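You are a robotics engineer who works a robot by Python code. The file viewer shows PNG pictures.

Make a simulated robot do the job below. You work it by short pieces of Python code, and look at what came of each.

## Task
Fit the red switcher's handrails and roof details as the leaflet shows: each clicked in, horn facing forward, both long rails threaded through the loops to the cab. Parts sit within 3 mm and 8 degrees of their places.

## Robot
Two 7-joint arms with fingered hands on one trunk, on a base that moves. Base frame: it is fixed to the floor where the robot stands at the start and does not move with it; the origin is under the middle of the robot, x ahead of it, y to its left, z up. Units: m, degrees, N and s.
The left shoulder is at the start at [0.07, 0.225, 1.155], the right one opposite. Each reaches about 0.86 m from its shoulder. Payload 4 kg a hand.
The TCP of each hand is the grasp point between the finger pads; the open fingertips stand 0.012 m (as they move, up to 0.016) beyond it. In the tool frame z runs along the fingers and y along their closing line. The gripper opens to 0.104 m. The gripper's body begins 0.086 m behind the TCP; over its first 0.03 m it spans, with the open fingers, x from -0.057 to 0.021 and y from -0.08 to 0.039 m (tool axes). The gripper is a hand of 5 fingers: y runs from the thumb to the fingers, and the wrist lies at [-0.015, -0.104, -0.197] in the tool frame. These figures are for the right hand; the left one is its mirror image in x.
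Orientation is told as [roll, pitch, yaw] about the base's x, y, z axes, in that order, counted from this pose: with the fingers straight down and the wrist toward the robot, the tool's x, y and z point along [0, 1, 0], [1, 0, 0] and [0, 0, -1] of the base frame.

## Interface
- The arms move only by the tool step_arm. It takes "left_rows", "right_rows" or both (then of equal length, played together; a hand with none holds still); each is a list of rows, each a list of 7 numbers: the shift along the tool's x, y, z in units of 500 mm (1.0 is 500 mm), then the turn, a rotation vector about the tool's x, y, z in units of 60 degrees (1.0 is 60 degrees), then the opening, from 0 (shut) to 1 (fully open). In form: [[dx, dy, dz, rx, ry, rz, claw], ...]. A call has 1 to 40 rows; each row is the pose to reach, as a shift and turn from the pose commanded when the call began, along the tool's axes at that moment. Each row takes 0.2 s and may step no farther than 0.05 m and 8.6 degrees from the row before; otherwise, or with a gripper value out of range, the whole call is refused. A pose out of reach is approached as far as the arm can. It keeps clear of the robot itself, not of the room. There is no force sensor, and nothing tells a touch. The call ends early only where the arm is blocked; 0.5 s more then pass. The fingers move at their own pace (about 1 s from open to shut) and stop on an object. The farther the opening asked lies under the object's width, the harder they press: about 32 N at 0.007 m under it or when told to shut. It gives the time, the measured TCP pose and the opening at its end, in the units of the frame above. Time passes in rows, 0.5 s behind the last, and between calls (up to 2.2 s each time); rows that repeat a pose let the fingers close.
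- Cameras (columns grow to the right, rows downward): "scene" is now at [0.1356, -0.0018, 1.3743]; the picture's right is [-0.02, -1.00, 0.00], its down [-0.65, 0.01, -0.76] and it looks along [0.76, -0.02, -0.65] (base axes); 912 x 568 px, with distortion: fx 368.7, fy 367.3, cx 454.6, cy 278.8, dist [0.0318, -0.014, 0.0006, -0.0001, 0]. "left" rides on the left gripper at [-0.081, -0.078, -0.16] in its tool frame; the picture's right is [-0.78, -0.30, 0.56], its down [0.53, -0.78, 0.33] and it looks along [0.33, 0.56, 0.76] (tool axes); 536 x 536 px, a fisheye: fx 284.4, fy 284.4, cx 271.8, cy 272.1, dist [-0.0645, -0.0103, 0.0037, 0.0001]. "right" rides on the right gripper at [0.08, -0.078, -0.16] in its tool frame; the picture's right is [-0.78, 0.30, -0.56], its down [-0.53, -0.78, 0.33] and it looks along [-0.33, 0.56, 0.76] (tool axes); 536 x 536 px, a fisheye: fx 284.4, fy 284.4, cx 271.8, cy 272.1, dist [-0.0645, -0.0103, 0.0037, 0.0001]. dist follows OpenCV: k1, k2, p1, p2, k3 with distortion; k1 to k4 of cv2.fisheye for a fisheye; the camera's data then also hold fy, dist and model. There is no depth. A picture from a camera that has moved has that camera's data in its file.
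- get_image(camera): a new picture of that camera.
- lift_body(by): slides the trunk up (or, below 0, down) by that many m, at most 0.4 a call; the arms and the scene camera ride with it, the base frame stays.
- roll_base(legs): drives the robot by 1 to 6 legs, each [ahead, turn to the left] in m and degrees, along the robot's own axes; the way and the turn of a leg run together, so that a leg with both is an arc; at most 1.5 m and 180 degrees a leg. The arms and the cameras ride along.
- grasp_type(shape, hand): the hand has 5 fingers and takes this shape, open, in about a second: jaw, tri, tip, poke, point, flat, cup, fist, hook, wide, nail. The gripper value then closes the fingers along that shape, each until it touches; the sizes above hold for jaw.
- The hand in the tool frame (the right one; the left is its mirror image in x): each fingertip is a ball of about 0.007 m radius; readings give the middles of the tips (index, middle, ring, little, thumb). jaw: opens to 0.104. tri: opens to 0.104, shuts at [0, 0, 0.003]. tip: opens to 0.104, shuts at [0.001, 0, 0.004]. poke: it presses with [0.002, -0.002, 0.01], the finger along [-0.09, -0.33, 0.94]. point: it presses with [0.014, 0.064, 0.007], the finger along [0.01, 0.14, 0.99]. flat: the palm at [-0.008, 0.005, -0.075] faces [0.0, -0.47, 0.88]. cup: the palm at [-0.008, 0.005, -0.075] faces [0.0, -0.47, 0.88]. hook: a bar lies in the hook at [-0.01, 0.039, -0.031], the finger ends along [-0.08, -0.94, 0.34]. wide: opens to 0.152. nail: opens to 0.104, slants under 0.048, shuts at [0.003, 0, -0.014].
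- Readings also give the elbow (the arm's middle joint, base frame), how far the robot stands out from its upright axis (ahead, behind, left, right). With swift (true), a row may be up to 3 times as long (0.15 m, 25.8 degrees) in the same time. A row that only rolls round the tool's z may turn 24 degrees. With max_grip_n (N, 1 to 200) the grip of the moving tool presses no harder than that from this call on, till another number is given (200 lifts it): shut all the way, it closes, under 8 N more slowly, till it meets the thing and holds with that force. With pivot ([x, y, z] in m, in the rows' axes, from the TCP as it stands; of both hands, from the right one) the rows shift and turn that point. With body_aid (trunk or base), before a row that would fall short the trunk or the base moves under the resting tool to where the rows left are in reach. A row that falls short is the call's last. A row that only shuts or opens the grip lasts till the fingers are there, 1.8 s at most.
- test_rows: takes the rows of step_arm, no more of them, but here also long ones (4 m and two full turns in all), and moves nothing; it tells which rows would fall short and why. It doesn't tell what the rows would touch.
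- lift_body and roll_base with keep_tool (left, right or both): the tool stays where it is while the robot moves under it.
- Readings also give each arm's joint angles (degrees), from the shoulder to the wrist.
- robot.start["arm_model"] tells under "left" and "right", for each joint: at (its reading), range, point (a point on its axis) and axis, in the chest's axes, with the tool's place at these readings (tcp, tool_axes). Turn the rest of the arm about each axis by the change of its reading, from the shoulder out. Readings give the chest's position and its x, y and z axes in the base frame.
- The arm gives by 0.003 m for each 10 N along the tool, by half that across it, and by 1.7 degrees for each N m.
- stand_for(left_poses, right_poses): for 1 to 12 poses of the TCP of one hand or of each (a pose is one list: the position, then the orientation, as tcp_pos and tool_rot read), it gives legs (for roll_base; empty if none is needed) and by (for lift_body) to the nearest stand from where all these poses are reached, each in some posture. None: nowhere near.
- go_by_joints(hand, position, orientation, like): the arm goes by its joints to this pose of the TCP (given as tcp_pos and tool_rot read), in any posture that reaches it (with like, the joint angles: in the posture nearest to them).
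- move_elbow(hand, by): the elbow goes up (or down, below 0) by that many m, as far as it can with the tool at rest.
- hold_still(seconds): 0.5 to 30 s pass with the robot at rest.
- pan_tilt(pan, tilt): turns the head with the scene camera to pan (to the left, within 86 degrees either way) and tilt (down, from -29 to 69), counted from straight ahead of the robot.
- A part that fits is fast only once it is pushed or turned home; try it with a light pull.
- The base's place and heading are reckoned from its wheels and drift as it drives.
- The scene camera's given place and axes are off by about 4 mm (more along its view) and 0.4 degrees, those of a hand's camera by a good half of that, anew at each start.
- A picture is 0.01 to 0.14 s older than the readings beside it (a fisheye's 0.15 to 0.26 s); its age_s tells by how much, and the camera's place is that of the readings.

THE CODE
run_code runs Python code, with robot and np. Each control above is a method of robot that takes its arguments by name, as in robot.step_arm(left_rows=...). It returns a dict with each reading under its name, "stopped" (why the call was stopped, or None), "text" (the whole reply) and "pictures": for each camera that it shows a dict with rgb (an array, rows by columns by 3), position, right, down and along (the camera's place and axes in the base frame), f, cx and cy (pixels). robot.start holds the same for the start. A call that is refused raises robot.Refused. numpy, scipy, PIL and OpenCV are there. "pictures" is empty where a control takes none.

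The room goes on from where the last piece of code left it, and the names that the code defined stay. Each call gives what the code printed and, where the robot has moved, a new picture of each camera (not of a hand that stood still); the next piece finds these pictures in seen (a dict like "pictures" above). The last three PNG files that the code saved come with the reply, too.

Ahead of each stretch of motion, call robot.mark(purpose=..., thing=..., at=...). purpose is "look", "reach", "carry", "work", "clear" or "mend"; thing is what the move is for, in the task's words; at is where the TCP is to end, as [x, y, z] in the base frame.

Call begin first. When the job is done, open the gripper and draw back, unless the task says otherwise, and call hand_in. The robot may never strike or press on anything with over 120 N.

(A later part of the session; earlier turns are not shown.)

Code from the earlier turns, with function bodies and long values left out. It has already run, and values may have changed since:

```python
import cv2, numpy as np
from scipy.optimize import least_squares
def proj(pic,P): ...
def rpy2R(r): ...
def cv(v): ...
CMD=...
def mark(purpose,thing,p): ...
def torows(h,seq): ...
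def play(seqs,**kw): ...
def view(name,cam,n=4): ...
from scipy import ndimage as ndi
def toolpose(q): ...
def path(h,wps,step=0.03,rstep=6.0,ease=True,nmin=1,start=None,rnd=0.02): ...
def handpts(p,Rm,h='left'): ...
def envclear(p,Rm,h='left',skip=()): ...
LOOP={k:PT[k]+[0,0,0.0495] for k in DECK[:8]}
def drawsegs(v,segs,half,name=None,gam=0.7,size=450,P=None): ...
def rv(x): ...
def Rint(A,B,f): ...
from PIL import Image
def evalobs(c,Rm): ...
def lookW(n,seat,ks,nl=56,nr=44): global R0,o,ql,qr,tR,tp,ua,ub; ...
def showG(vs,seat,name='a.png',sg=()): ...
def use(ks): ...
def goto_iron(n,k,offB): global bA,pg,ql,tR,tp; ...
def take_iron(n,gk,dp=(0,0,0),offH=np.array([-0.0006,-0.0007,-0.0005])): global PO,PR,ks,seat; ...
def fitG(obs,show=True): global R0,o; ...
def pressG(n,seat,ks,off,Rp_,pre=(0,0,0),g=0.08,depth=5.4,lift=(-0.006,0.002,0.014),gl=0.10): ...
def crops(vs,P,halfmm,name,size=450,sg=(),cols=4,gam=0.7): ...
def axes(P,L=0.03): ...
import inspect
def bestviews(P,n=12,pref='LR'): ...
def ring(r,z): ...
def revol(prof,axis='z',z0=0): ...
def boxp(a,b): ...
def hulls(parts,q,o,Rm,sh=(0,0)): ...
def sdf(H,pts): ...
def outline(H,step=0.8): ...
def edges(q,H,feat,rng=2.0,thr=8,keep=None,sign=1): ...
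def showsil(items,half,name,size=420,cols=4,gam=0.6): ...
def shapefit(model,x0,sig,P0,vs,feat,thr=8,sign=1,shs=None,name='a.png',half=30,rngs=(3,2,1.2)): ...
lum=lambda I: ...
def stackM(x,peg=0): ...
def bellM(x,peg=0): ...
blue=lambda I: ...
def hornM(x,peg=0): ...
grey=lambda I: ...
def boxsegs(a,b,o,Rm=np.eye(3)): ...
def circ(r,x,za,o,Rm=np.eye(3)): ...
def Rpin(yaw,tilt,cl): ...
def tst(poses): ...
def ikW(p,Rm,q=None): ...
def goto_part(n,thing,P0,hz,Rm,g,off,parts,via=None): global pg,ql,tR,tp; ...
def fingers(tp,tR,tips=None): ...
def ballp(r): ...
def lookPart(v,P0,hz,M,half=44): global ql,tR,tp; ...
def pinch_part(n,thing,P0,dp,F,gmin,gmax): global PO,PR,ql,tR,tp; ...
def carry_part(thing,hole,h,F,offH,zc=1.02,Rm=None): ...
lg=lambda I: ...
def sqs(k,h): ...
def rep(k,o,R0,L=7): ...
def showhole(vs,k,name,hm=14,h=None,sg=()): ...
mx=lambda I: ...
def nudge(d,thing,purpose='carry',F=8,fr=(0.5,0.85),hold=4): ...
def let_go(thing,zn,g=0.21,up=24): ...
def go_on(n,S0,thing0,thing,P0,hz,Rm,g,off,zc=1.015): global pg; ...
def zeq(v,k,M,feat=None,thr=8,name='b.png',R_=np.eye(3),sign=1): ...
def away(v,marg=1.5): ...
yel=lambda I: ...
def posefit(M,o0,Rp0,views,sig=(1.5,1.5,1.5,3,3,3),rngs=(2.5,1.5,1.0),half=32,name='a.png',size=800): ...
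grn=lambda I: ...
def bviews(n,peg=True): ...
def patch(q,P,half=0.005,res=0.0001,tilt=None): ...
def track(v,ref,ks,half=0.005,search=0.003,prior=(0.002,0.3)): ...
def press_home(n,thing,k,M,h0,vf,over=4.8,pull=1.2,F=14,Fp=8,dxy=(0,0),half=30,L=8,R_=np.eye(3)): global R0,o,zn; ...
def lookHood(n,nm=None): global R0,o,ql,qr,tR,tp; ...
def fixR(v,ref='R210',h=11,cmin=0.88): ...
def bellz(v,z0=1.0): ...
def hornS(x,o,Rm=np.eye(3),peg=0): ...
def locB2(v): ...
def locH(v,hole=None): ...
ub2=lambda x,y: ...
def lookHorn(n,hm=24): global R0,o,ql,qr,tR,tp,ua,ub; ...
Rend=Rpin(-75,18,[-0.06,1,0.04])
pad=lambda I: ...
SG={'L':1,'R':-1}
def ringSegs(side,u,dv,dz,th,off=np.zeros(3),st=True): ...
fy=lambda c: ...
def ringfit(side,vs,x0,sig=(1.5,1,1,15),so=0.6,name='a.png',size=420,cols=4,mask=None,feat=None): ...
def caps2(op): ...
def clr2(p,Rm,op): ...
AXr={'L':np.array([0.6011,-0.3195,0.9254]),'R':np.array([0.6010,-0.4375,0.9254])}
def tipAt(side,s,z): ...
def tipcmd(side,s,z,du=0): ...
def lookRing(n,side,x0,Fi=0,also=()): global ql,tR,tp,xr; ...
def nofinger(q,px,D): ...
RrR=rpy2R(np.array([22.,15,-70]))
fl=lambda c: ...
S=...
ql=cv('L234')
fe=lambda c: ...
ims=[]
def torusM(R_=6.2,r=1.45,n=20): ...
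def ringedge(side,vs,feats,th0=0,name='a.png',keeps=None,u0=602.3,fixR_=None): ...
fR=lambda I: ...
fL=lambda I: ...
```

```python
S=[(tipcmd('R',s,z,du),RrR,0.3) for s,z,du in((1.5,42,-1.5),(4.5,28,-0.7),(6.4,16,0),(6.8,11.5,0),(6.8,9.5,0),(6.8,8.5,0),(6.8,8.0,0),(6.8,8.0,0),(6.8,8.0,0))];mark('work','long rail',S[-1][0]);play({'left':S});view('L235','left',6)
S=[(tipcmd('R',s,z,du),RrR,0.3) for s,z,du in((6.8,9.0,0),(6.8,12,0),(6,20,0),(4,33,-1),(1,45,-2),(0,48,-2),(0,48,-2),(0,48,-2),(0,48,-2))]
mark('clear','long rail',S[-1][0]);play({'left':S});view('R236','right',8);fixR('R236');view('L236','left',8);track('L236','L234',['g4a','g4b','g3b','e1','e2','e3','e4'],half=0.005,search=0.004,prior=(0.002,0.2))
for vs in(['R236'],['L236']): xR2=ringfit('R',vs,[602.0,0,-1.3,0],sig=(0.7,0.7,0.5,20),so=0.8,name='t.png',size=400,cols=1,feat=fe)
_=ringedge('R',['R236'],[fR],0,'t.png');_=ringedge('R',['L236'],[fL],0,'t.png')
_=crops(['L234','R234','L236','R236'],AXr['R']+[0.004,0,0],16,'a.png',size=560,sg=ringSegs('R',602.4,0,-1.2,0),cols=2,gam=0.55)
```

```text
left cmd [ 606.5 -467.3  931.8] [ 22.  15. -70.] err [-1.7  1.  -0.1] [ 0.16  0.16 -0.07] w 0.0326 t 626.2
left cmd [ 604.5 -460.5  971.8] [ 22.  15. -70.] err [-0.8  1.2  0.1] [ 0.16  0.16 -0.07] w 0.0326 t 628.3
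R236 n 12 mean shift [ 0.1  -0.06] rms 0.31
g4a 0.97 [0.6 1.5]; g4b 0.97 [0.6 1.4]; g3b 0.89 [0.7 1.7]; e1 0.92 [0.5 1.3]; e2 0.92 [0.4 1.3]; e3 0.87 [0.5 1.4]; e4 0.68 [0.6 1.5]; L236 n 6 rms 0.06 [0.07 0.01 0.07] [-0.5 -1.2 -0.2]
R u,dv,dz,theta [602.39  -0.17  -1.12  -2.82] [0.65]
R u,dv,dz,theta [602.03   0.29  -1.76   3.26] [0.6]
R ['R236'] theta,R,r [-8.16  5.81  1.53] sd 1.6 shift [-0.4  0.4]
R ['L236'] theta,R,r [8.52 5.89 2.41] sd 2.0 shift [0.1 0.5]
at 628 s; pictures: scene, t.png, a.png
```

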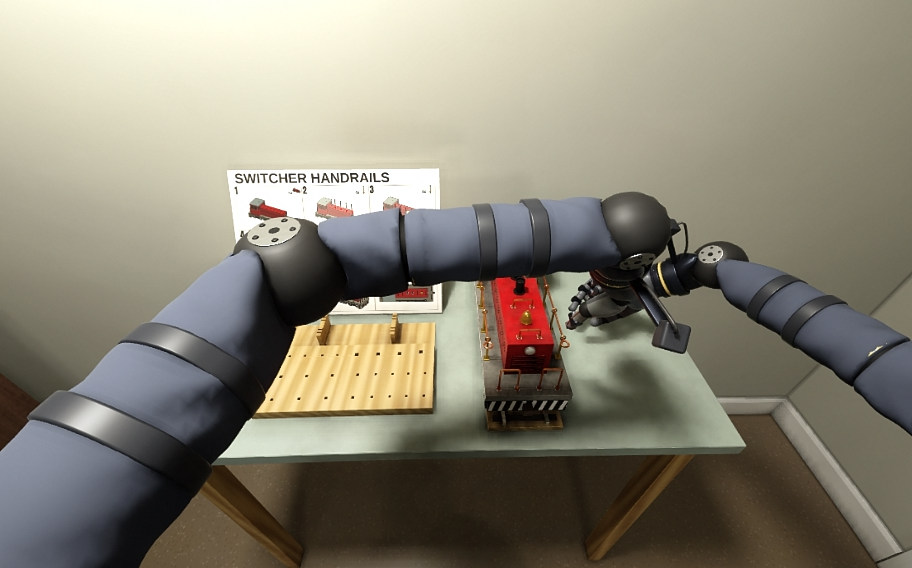

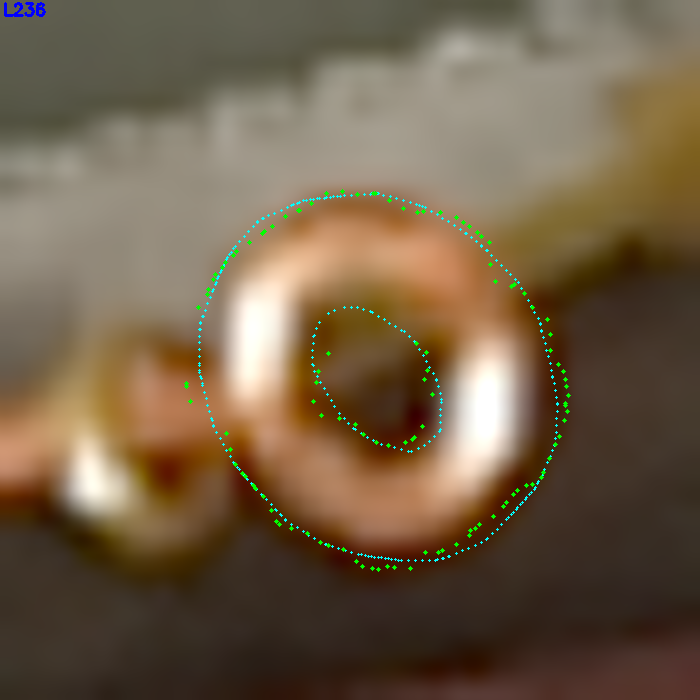

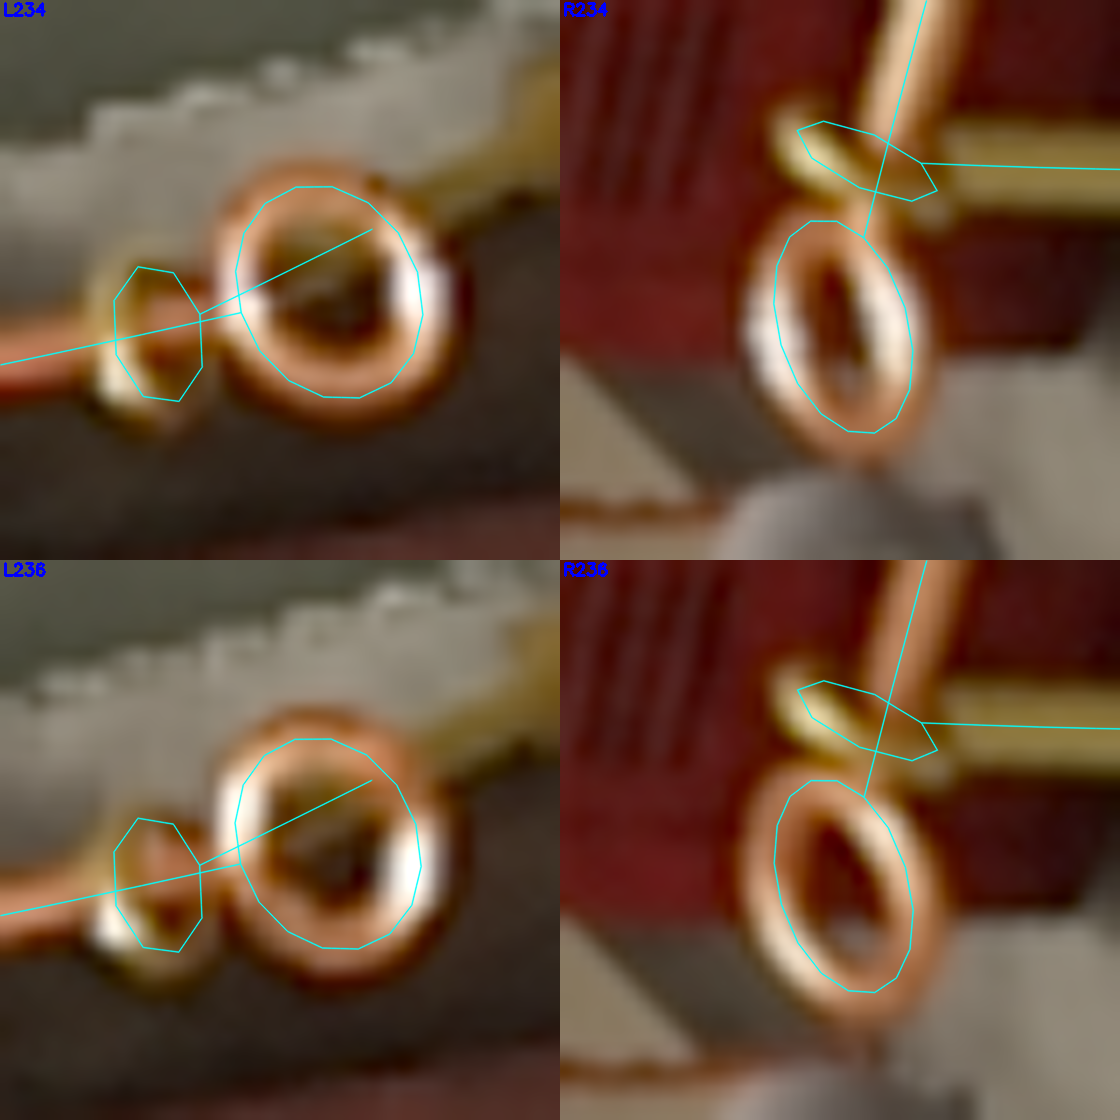

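```python
def ringsym(side,v,ch,th0=0,sh=(0,0),u0=602.3,w=1.9):
    q=cv(v);c=np.r_[u0/1000,AXr[side][1:]];F=ch(q['f32'].astype(float));t=np.arange(-w,w+0.01,0.1);Wn=np.cos(t/w*np.pi/2)**0.5
    def pts(th,R_,ph): return proj(q,c+R_/1000*(np.outer(np.cos(ph),[1,0,0])+np.outer(np.sin(ph),[0,SG[side]*np.cos(np.radians(th)),np.sin(np.radians(th))])))+sh
    x=np.array([th0,6.0]);ph=np.radians(np.arange(18,163,8.0))
    prof=lambda P,n,d:ndi.map_coordinates(F,[P[1]+n[1]*(t+d),P[0]+n[0]*(t+d)],order=3)
    for it in range(3):
        A_,B_=pts(*x,ph),pts(*x,ph+np.pi);T_=pts(*x,ph+0.01)-A_;N=np.c_[T_[:,1],-T_[:,0]]/np.linalg.norm(T_,axis=1)[:,None];N*=np.sign(((A_-B_)*N).sum(1))[:,None];sep=[];cc=[]
        for a,b,n in zip(A_,B_,N):
            best=[]
            for d in np.arange(-0.9,0.91,0.03):
                pa_,pb_=prof(a,n,d),prof(b,n,-d);Bs=np.c_[np.ones(len(t)),t];r1,r2=[(p_-Bs@np.linalg.lstsq(Bs,p_,rcond=None)[0])*Wn for p_ in(pa_,pb_)];best.append((r1@r2/np.linalg.norm(r1)/np.linalg.norm(r2),d))
            m,d=max(best);sep.append((a-b)@n+2*d);cc.append(m)
        sep,cc=np.array(sep),np.array(cc);ok=cc>0.93
        r_=least_squares(lambda y:np.r_[(((pts(*y,ph)-pts(*y,ph+np.pi))*N).sum(1)-sep)[ok]/0.3,(y[1]-6.0)/0.15],x,loss='soft_l1');x=r_.x
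    print(side,v,'theta,R',x.round(2),'n',ok.sum(),'sd',np.sqrt(np.diag(np.linalg.inv(r_.jac.T@r_.jac))).round(2),'rms px',(np.sqrt((r_.fun[:-1]**2).mean())*0.3).round(2))
for v,sh in(('R234',(-0.8,0)),('R236',(-0.4,0.4)),('L234',(0.1,0.4)),('L236',(0.1,0.5))):
    for ch in(lambda I:I[...,0],lambda I:I.mean(2)): ringsym('R',v,ch,0,sh)
for ch in(lambda I:I[...,1],lambda I:I.mean(2)): ringsym('L','L230',ch,0,(-0.9,1.4))
```

```text
code388:2: RuntimeWarning: invalid value encountered in sqrt
  q=cv(v);c=np.r_[u0/1000,AXr[side][1:]];F=ch(q['f32'].astype(float));t=np.arange(-w,w+0.01,0.1);Wn=np.cos(t/w*np.pi/2)**0.5
Traceback (most recent call last):
  File "code388", line 17, in <module>
    for ch in(lambda I:I[...,0],lambda I:I.mean(2)): ringsym('R',v,ch,0,sh)
                                                     ~~~~~~~^^^^^^^^^^^^^^^
  File "code388", line 15, in ringsym
    print(side,v,'theta,R',x.round(2),'n',ok.sum(),'sd',np.sqrt(np.diag(np.linalg.inv(r_.jac.T@r_.jac))).round(2),'rms px',(np.sqrt((r_.fun[:-1]**2).mean())*0.3).round(2))
                                                                        ~~~~~~~~~~~~~^^^^^^^^^^^^^^^^^
numpy.linalg.LinAlgError: Singular matrix
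at 628 s; pictures: none, as the robot has not moved
```

```python
src=inspect.getsource(ringsym).replace("np.cos(t/w*np.pi/2)**0.5","np.abs(np.cos(t/w*np.pi/2))**0.5").replace("np.linalg.inv(","np.linalg.pinv(");exec(src)
for v,sh in(('R234',(-0.8,0)),('R236',(-0.4,0.4)),('L234',(0.1,0.4)),('L236',(0.1,0.5))):
    for ch in(lambda I:I[...,0],lambda I:I.mean(2)): ringsym('R',v,ch,0,sh)
for ch in(lambda I:I[...,1],lambda I:I.mean(2)): ringsym('L','L230',ch,0,(-0.9,1.4))
```

```text
R R234 theta,R [3.72 5.84] n 19 sd [0.87 0.06] rms px 0.14
R R234 theta,R [3.93 5.87] n 19 sd [0.89 0.07] rms px 0.16
R R236 theta,R [-5.55  5.82] n 19 sd [1.01 0.05] rms px 0.23
R R236 theta,R [-5.34  5.84] n 19 sd [1.03 0.05] rms px 0.28
R L234 theta,R [11.16  5.72] n 19 sd [1.47 0.04] rms px 0.47
R L234 theta,R [11.88  5.72] n 19 sd [1.53 0.04] rms px 0.53
R L236 theta,R [-0.79  5.72] n 19 sd [1.21 0.04] rms px 0.22
R L236 theta,R [-0.96  5.72] n 19 sd [1.22 0.04] rms px 0.23
L L230 theta,R [-3.5   5.89] n 18 sd [0.91 0.06] rms px 0.83
L L230 theta,R [-3.57  5.84] n 17 sd [1.08 0.06] rms px 0.66
at 628 s; pictures: none, as the robot has not moved
```

```python
p0=CMD['left']['p'].copy();pend=np.array([0.66,-0.16,1.04])
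SL=path('left',[(p0+[-0.005,0,0.055],Rint(RrR,Rend,0.2),0.5),(np.array([0.61,-0.33,1.06]),Rint(RrR,Rend,0.6),0.8),(pend,Rend,1.0)],step=0.04);SL+=[SL[-1]]*3
r0=CMD['right']['p'].copy();Rr0=CMD['right']['R'].copy();rend=np.array([0.69,-0.60,0.97]);Rr1=rpy2R(np.array([46.,12,2]))
SR=path('right',[(r0+[-0.002,-0.035,0.015],Rint(Rr0,Rr1,0.3),0.3),(rend,Rr1,1.0)],step=0.04,nmin=10)
n=max(len(SL),len(SR));SR+=[SR[-1]]*(n-len(SR))
def hh(a,b):
    Pl,rl=handpts(a[0],a[1]);Pr,rr=handpts(b[0],b[1],'right');return round(float((np.linalg.norm(Pl[:,None]-Pr[None],axis=2)-rl[:,None]-rr[None]).min()*1000))
print([(min(v for k_,v in envclear(a[0],a[1]).items() if k_!='parts'),min(v for k_,v in envclear(b[0],b[1],'right').items() if k_!='parts'),hh(a,b)) for a,b in zip(SL,SR)])
t=robot.test_rows(left_rows=torows('left',SL),right_rows=torows('right',SR))['text'];print(t[:200])
if 'short' not in t and t.startswith('every'):
    mark('clear','long rail',pend);play({'left':SL,'right':SR});view('L237','left',8);view('R237','right',8);view('S237','scene',8)
    Image.fromarray(cv('L237')['f32'].clip(0,255).astype(np.uint8)).resize((1340,1340),Image.BICUBIC).save('a.png');Image.fromarray(cv('R237')['f32'].clip(0,255).astype(np.uint8)).resize((1340,1340),Image.BICUBIC).save('b.png')
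    Image.fromarray(cv('S237')['f32'][185:445,420:620].clip(0,255).astype(np.uint8)).resize((900,1170),Image.BICUBIC).save('c.png')
```

```text
[(42, 47, 95), (59, 57, 100), (71, 71, 111), (62, 84, 142), (61, 97, 179), (70, 109, 222), (86, 121, 262), (105, 132, 292), (119, 141, 324), (133, 147, 353), (148, 147, 377), (161, 147, 395), (169, 147, 407), (169, 147, 407), (169, 147, 407), (169, 147, 407)]
every row is in reach
left fingertips at the last pose, as now bent (base frame): [[0.691, -0.044, 1.037], [0.67, -0.021, 1.087], [0.679, -0.012, 1.099], [0.686, -0.007, 1.109], [0.668, -0.004, 1.036]
left cmd [ 660. -160. 1040.] [ 17.9  -3.2 -72.4] err [-0.1 -0.6 -0.5] [0.05 0.29 0.02] w 0.104 t 631.6
right cmd [ 690. -600.  970.] [46. 12.  2.] err [-2.  -0.  -0.7] [0.19 0.21 0.16] w 0.0986 t 631.6
at 632 s; pictures: scene, right, left, a.png, b.png, c.png
```

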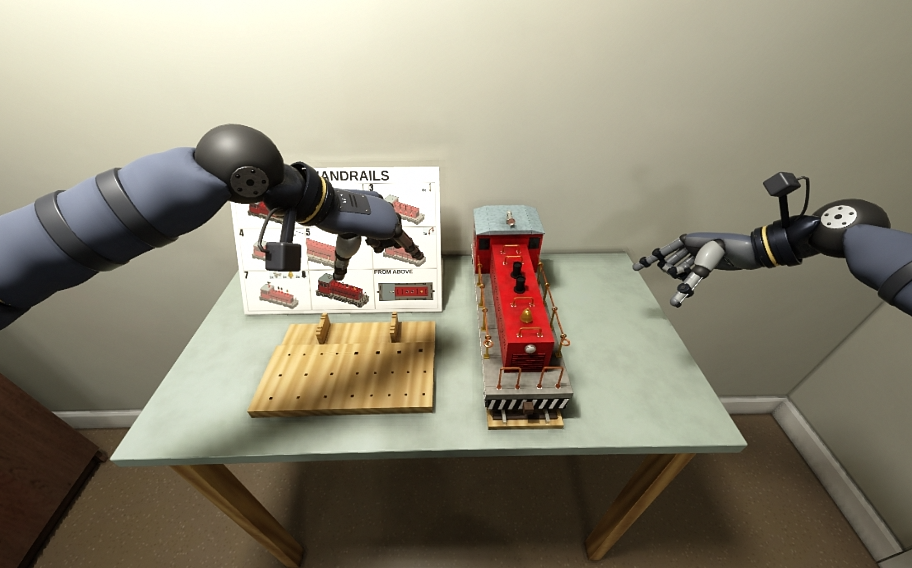

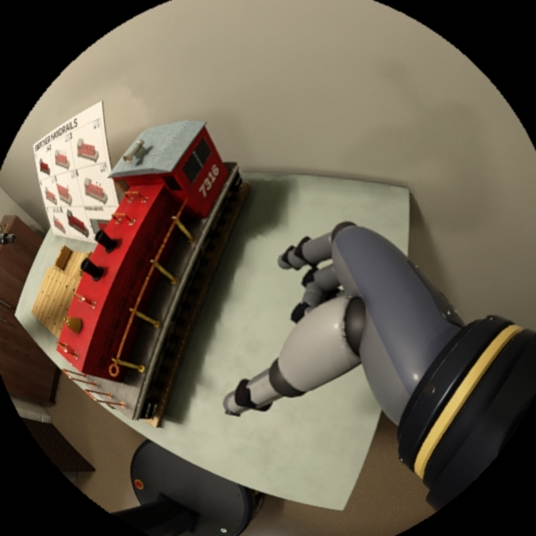

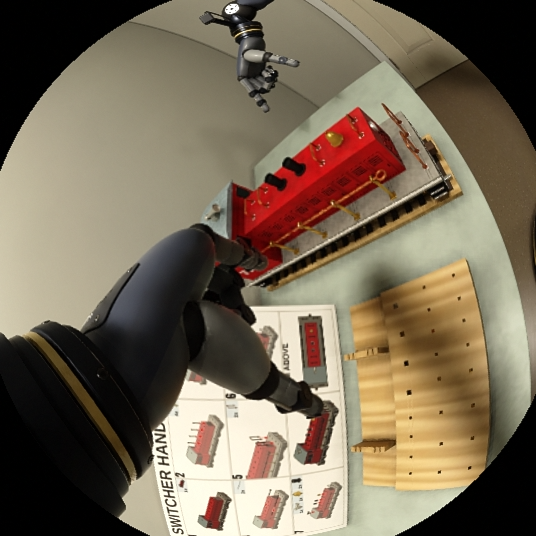

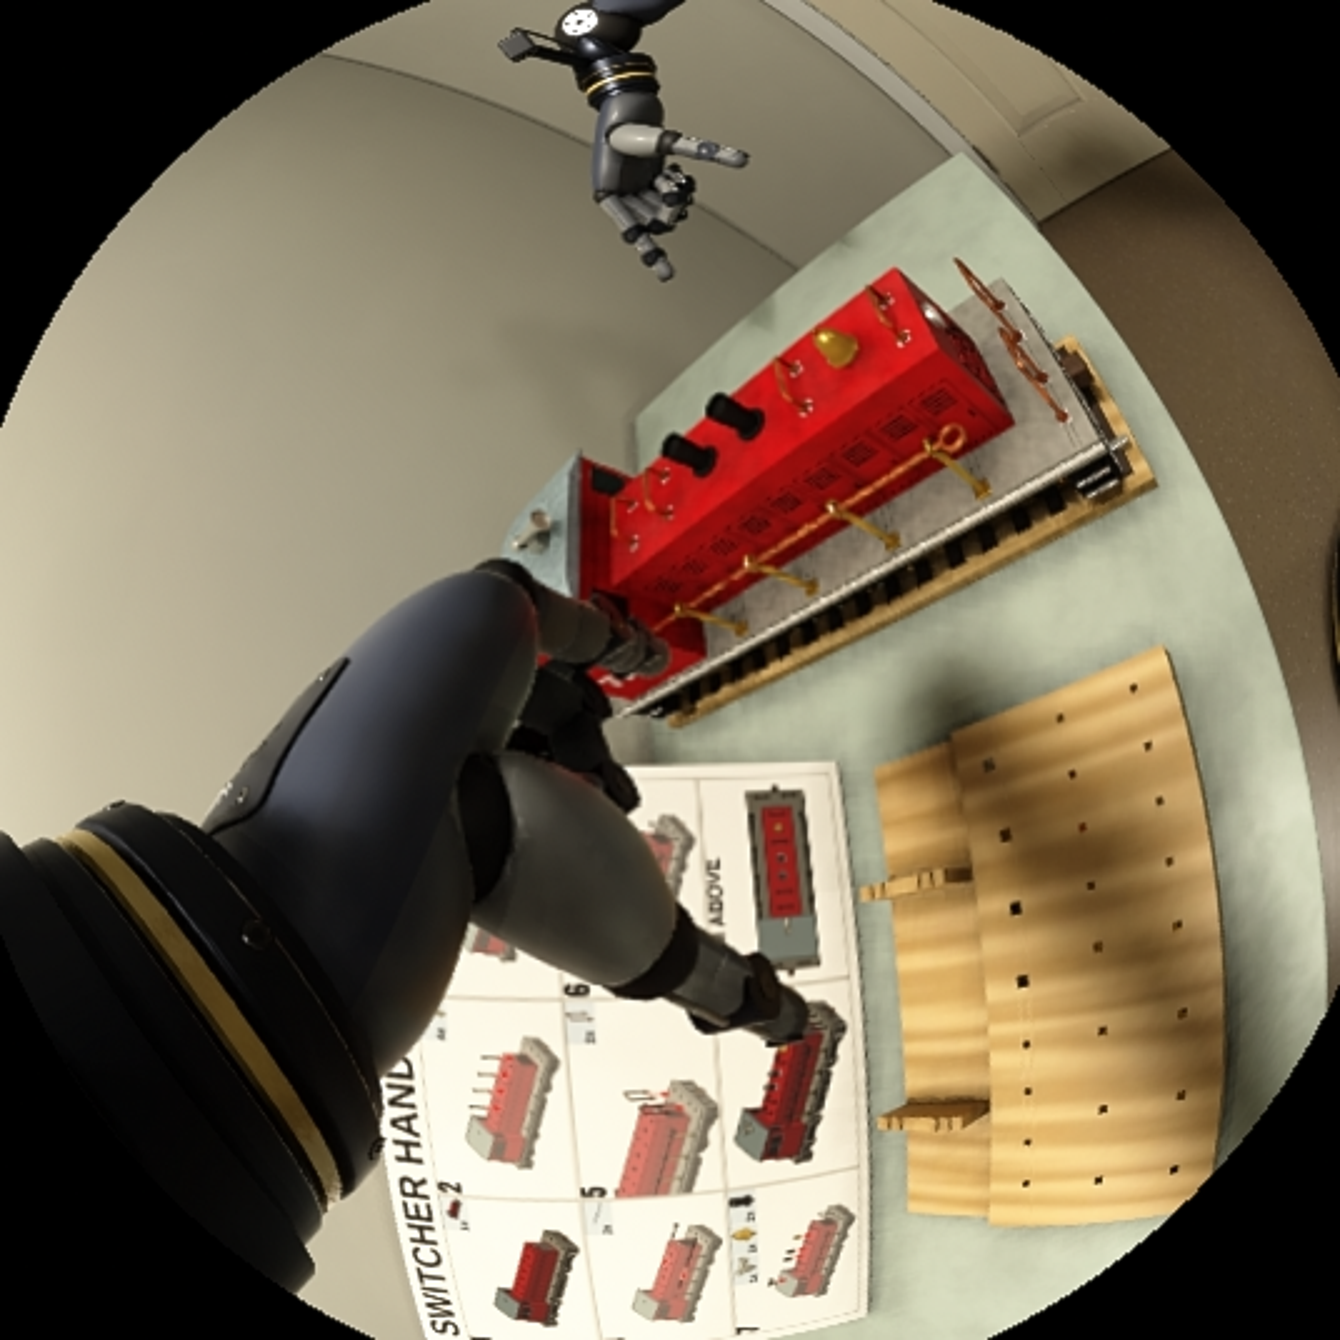

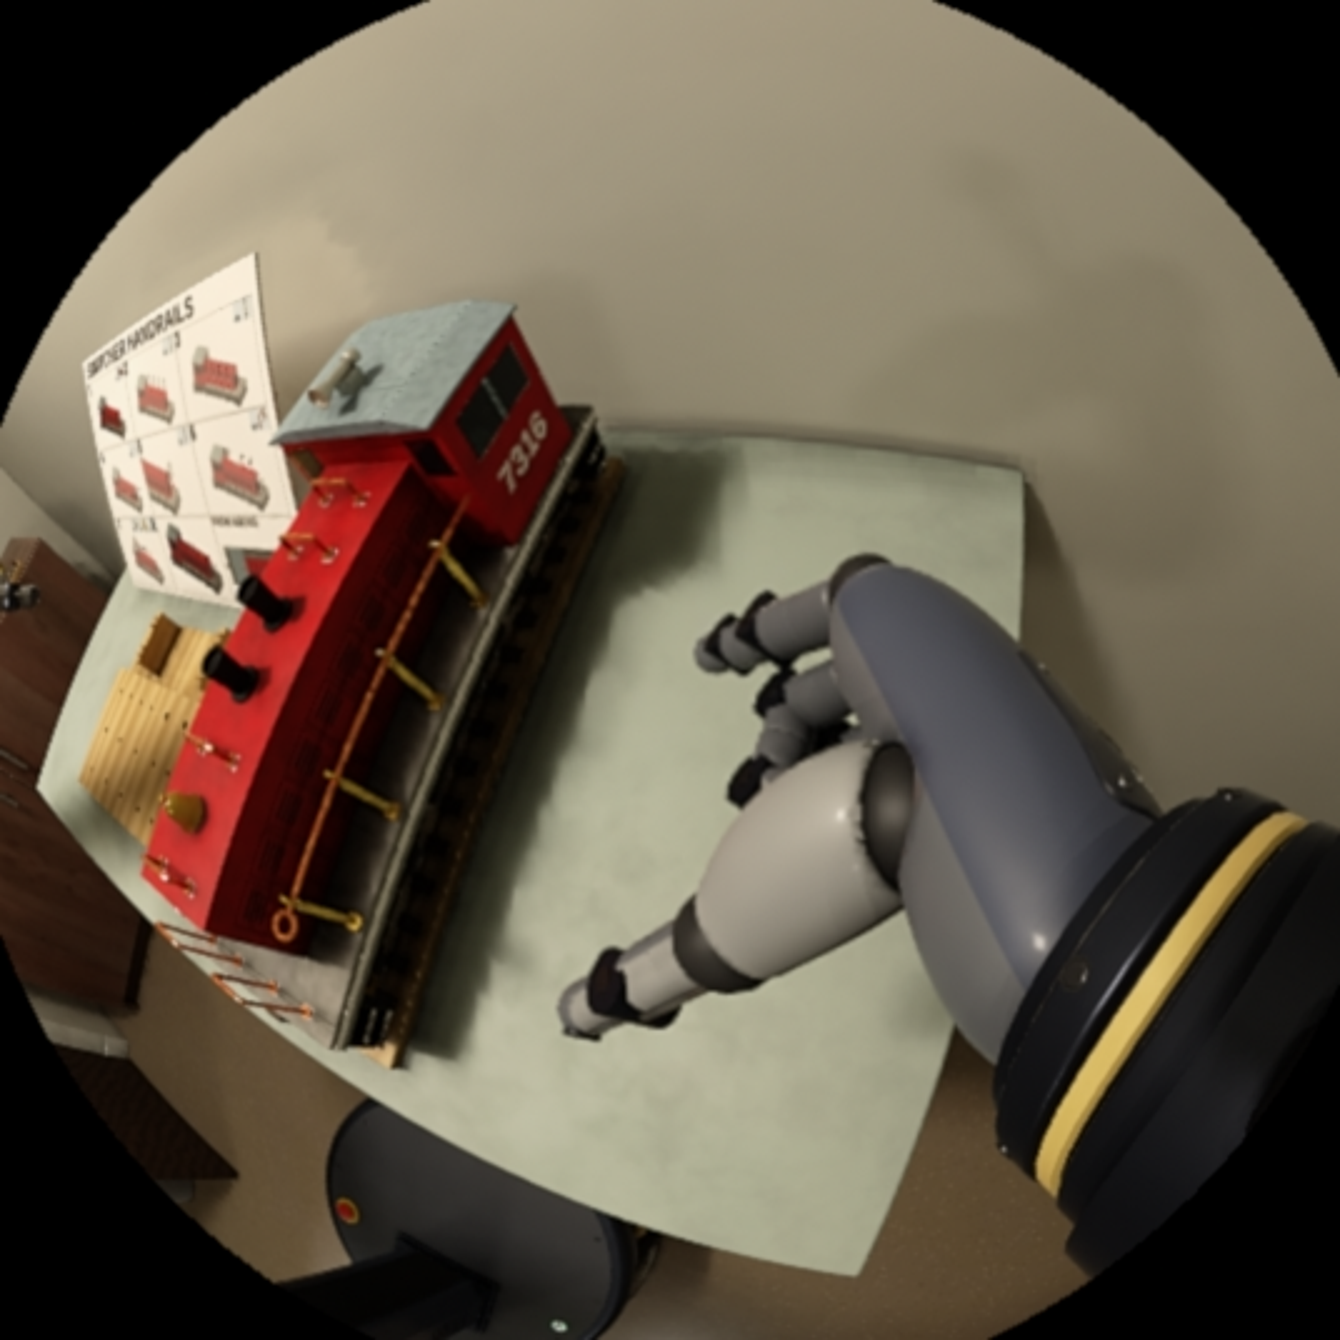

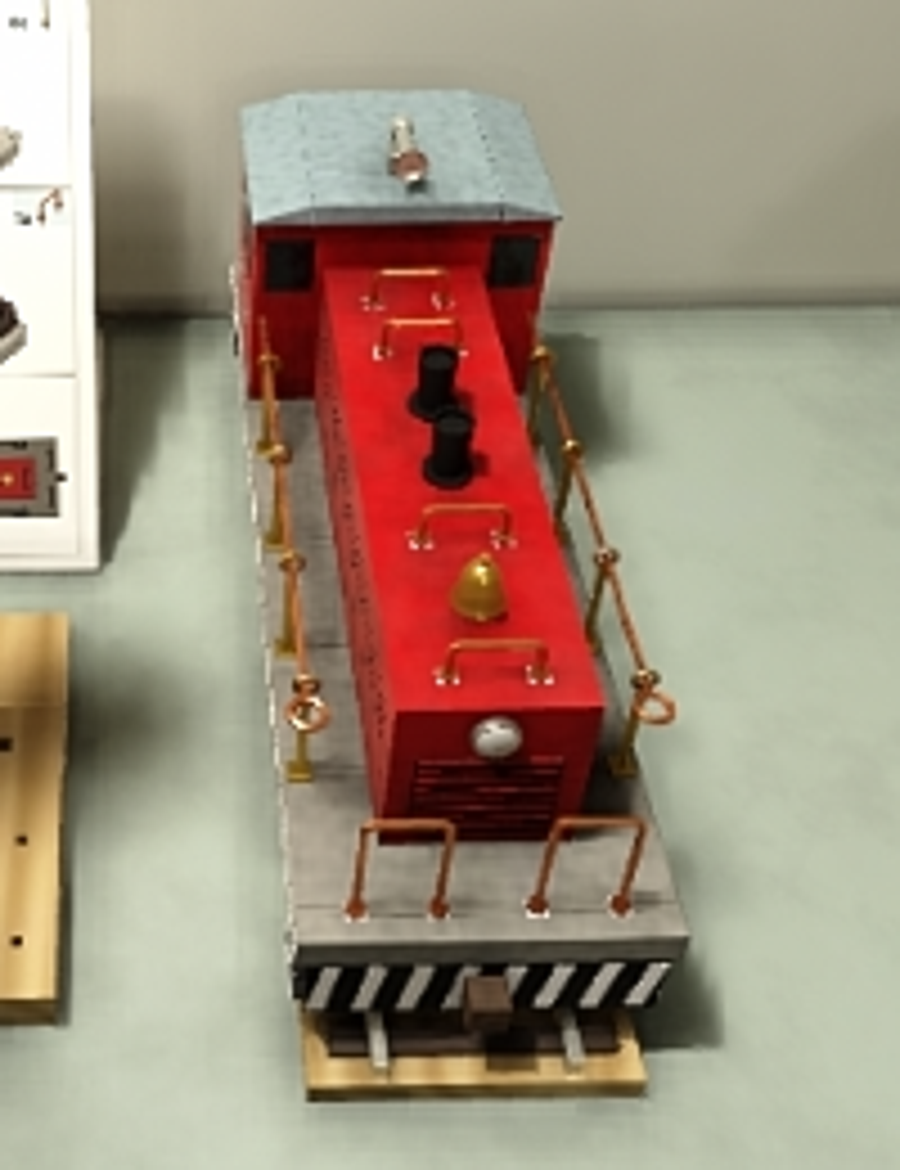

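```python
from PIL import Image
import numpy as np
for cam,fn in (("scene","final_S.png"),("left","final_L.png"),("right","final_R.png")):
    r = robot.get_image(camera=cam)
    p = r["pictures"][cam]
    im = Image.fromarray(np.asarray(p["rgb"]).astype(np.uint8))
    im = im.resize((im.width*2, im.height*2), Image.LANCZOS)
    im.save(fn)
print(r["text"][:1500])
```

```text
taken
at 632 s; pictures: final_S.png, final_L.png, final_R.png
```

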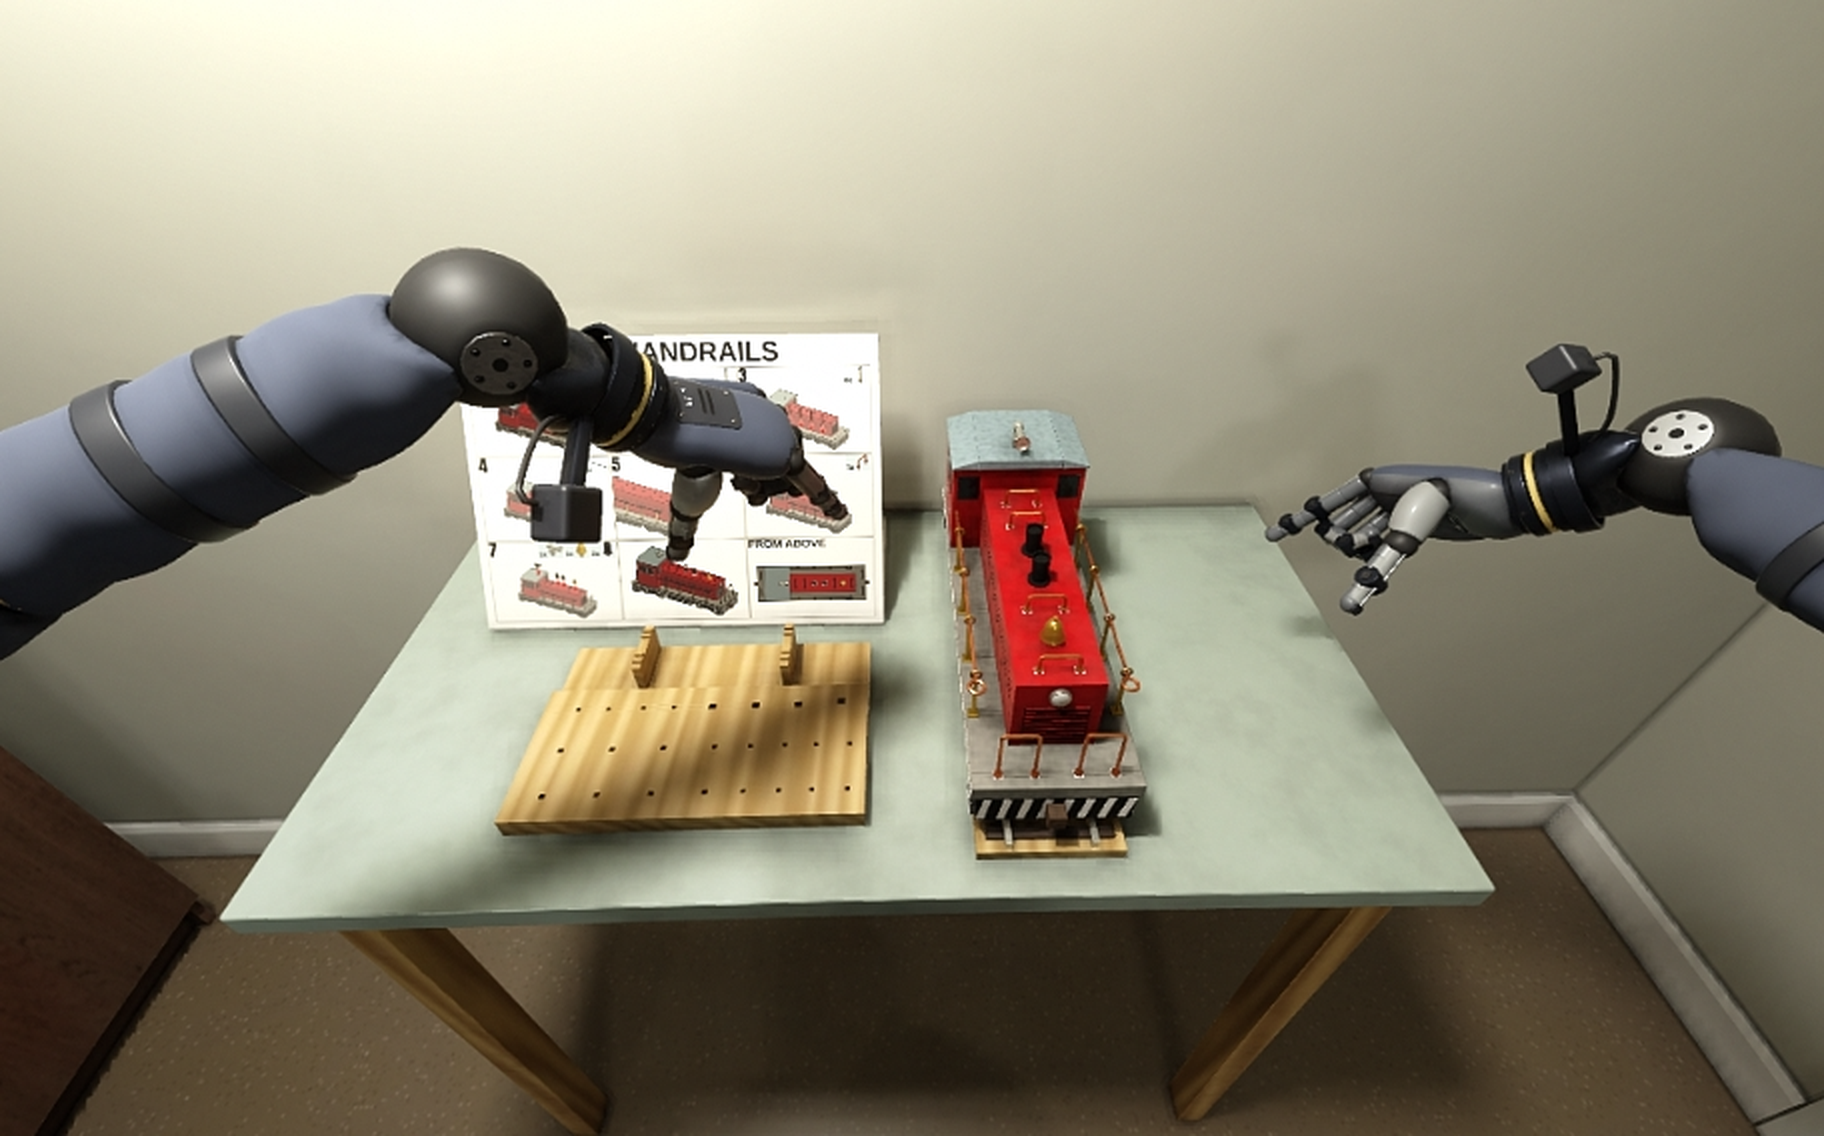

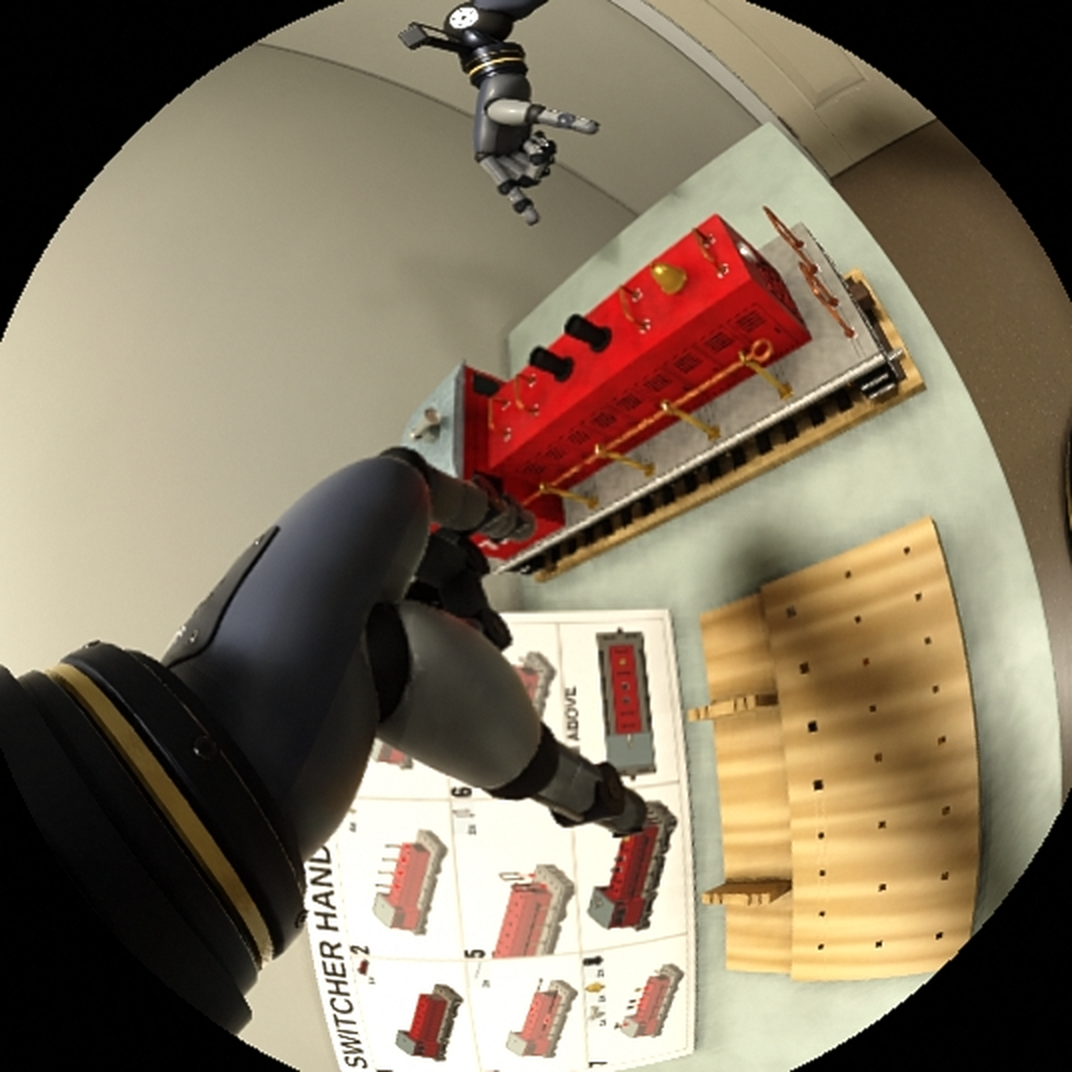

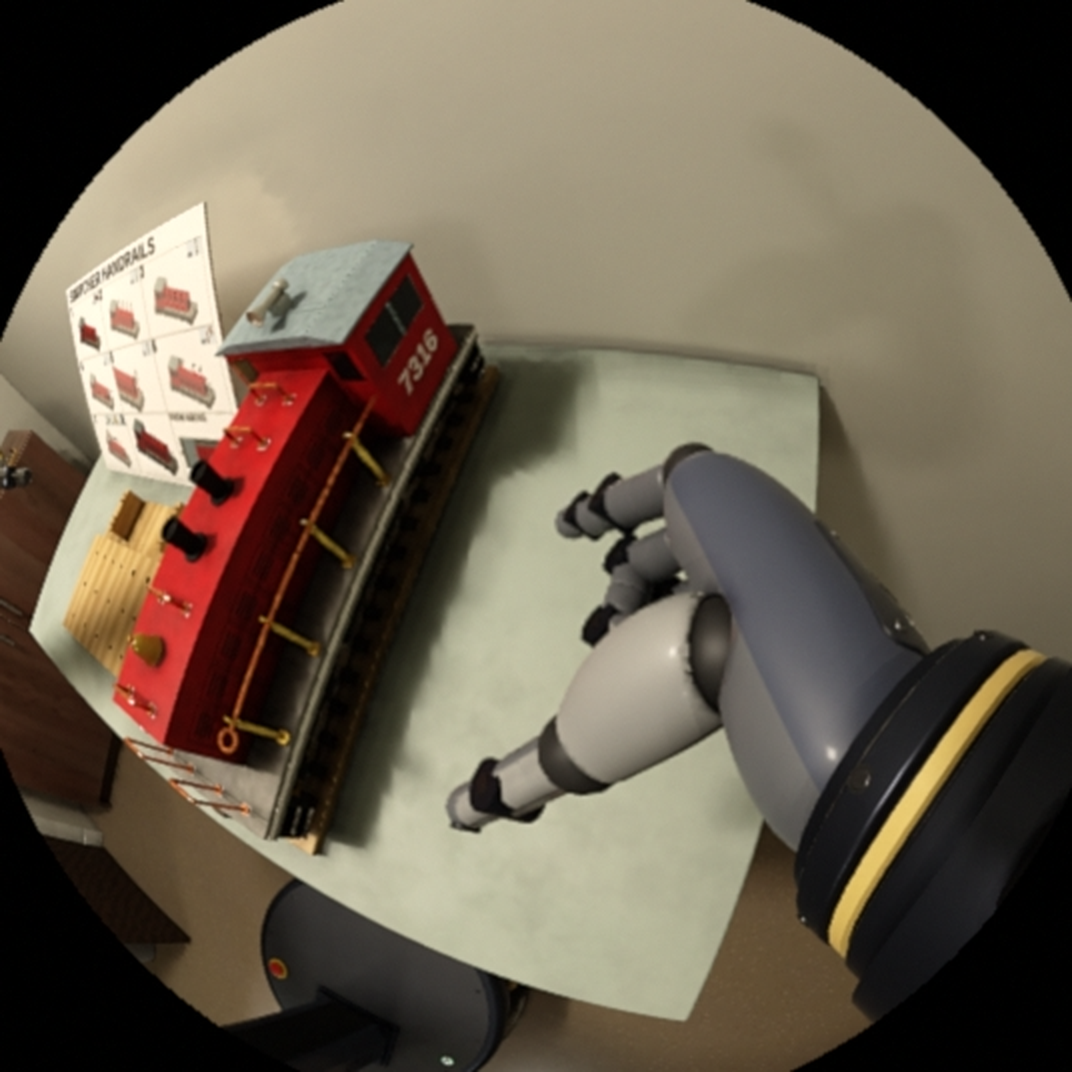

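Request:
hand_in()

```text
Handed in.
```

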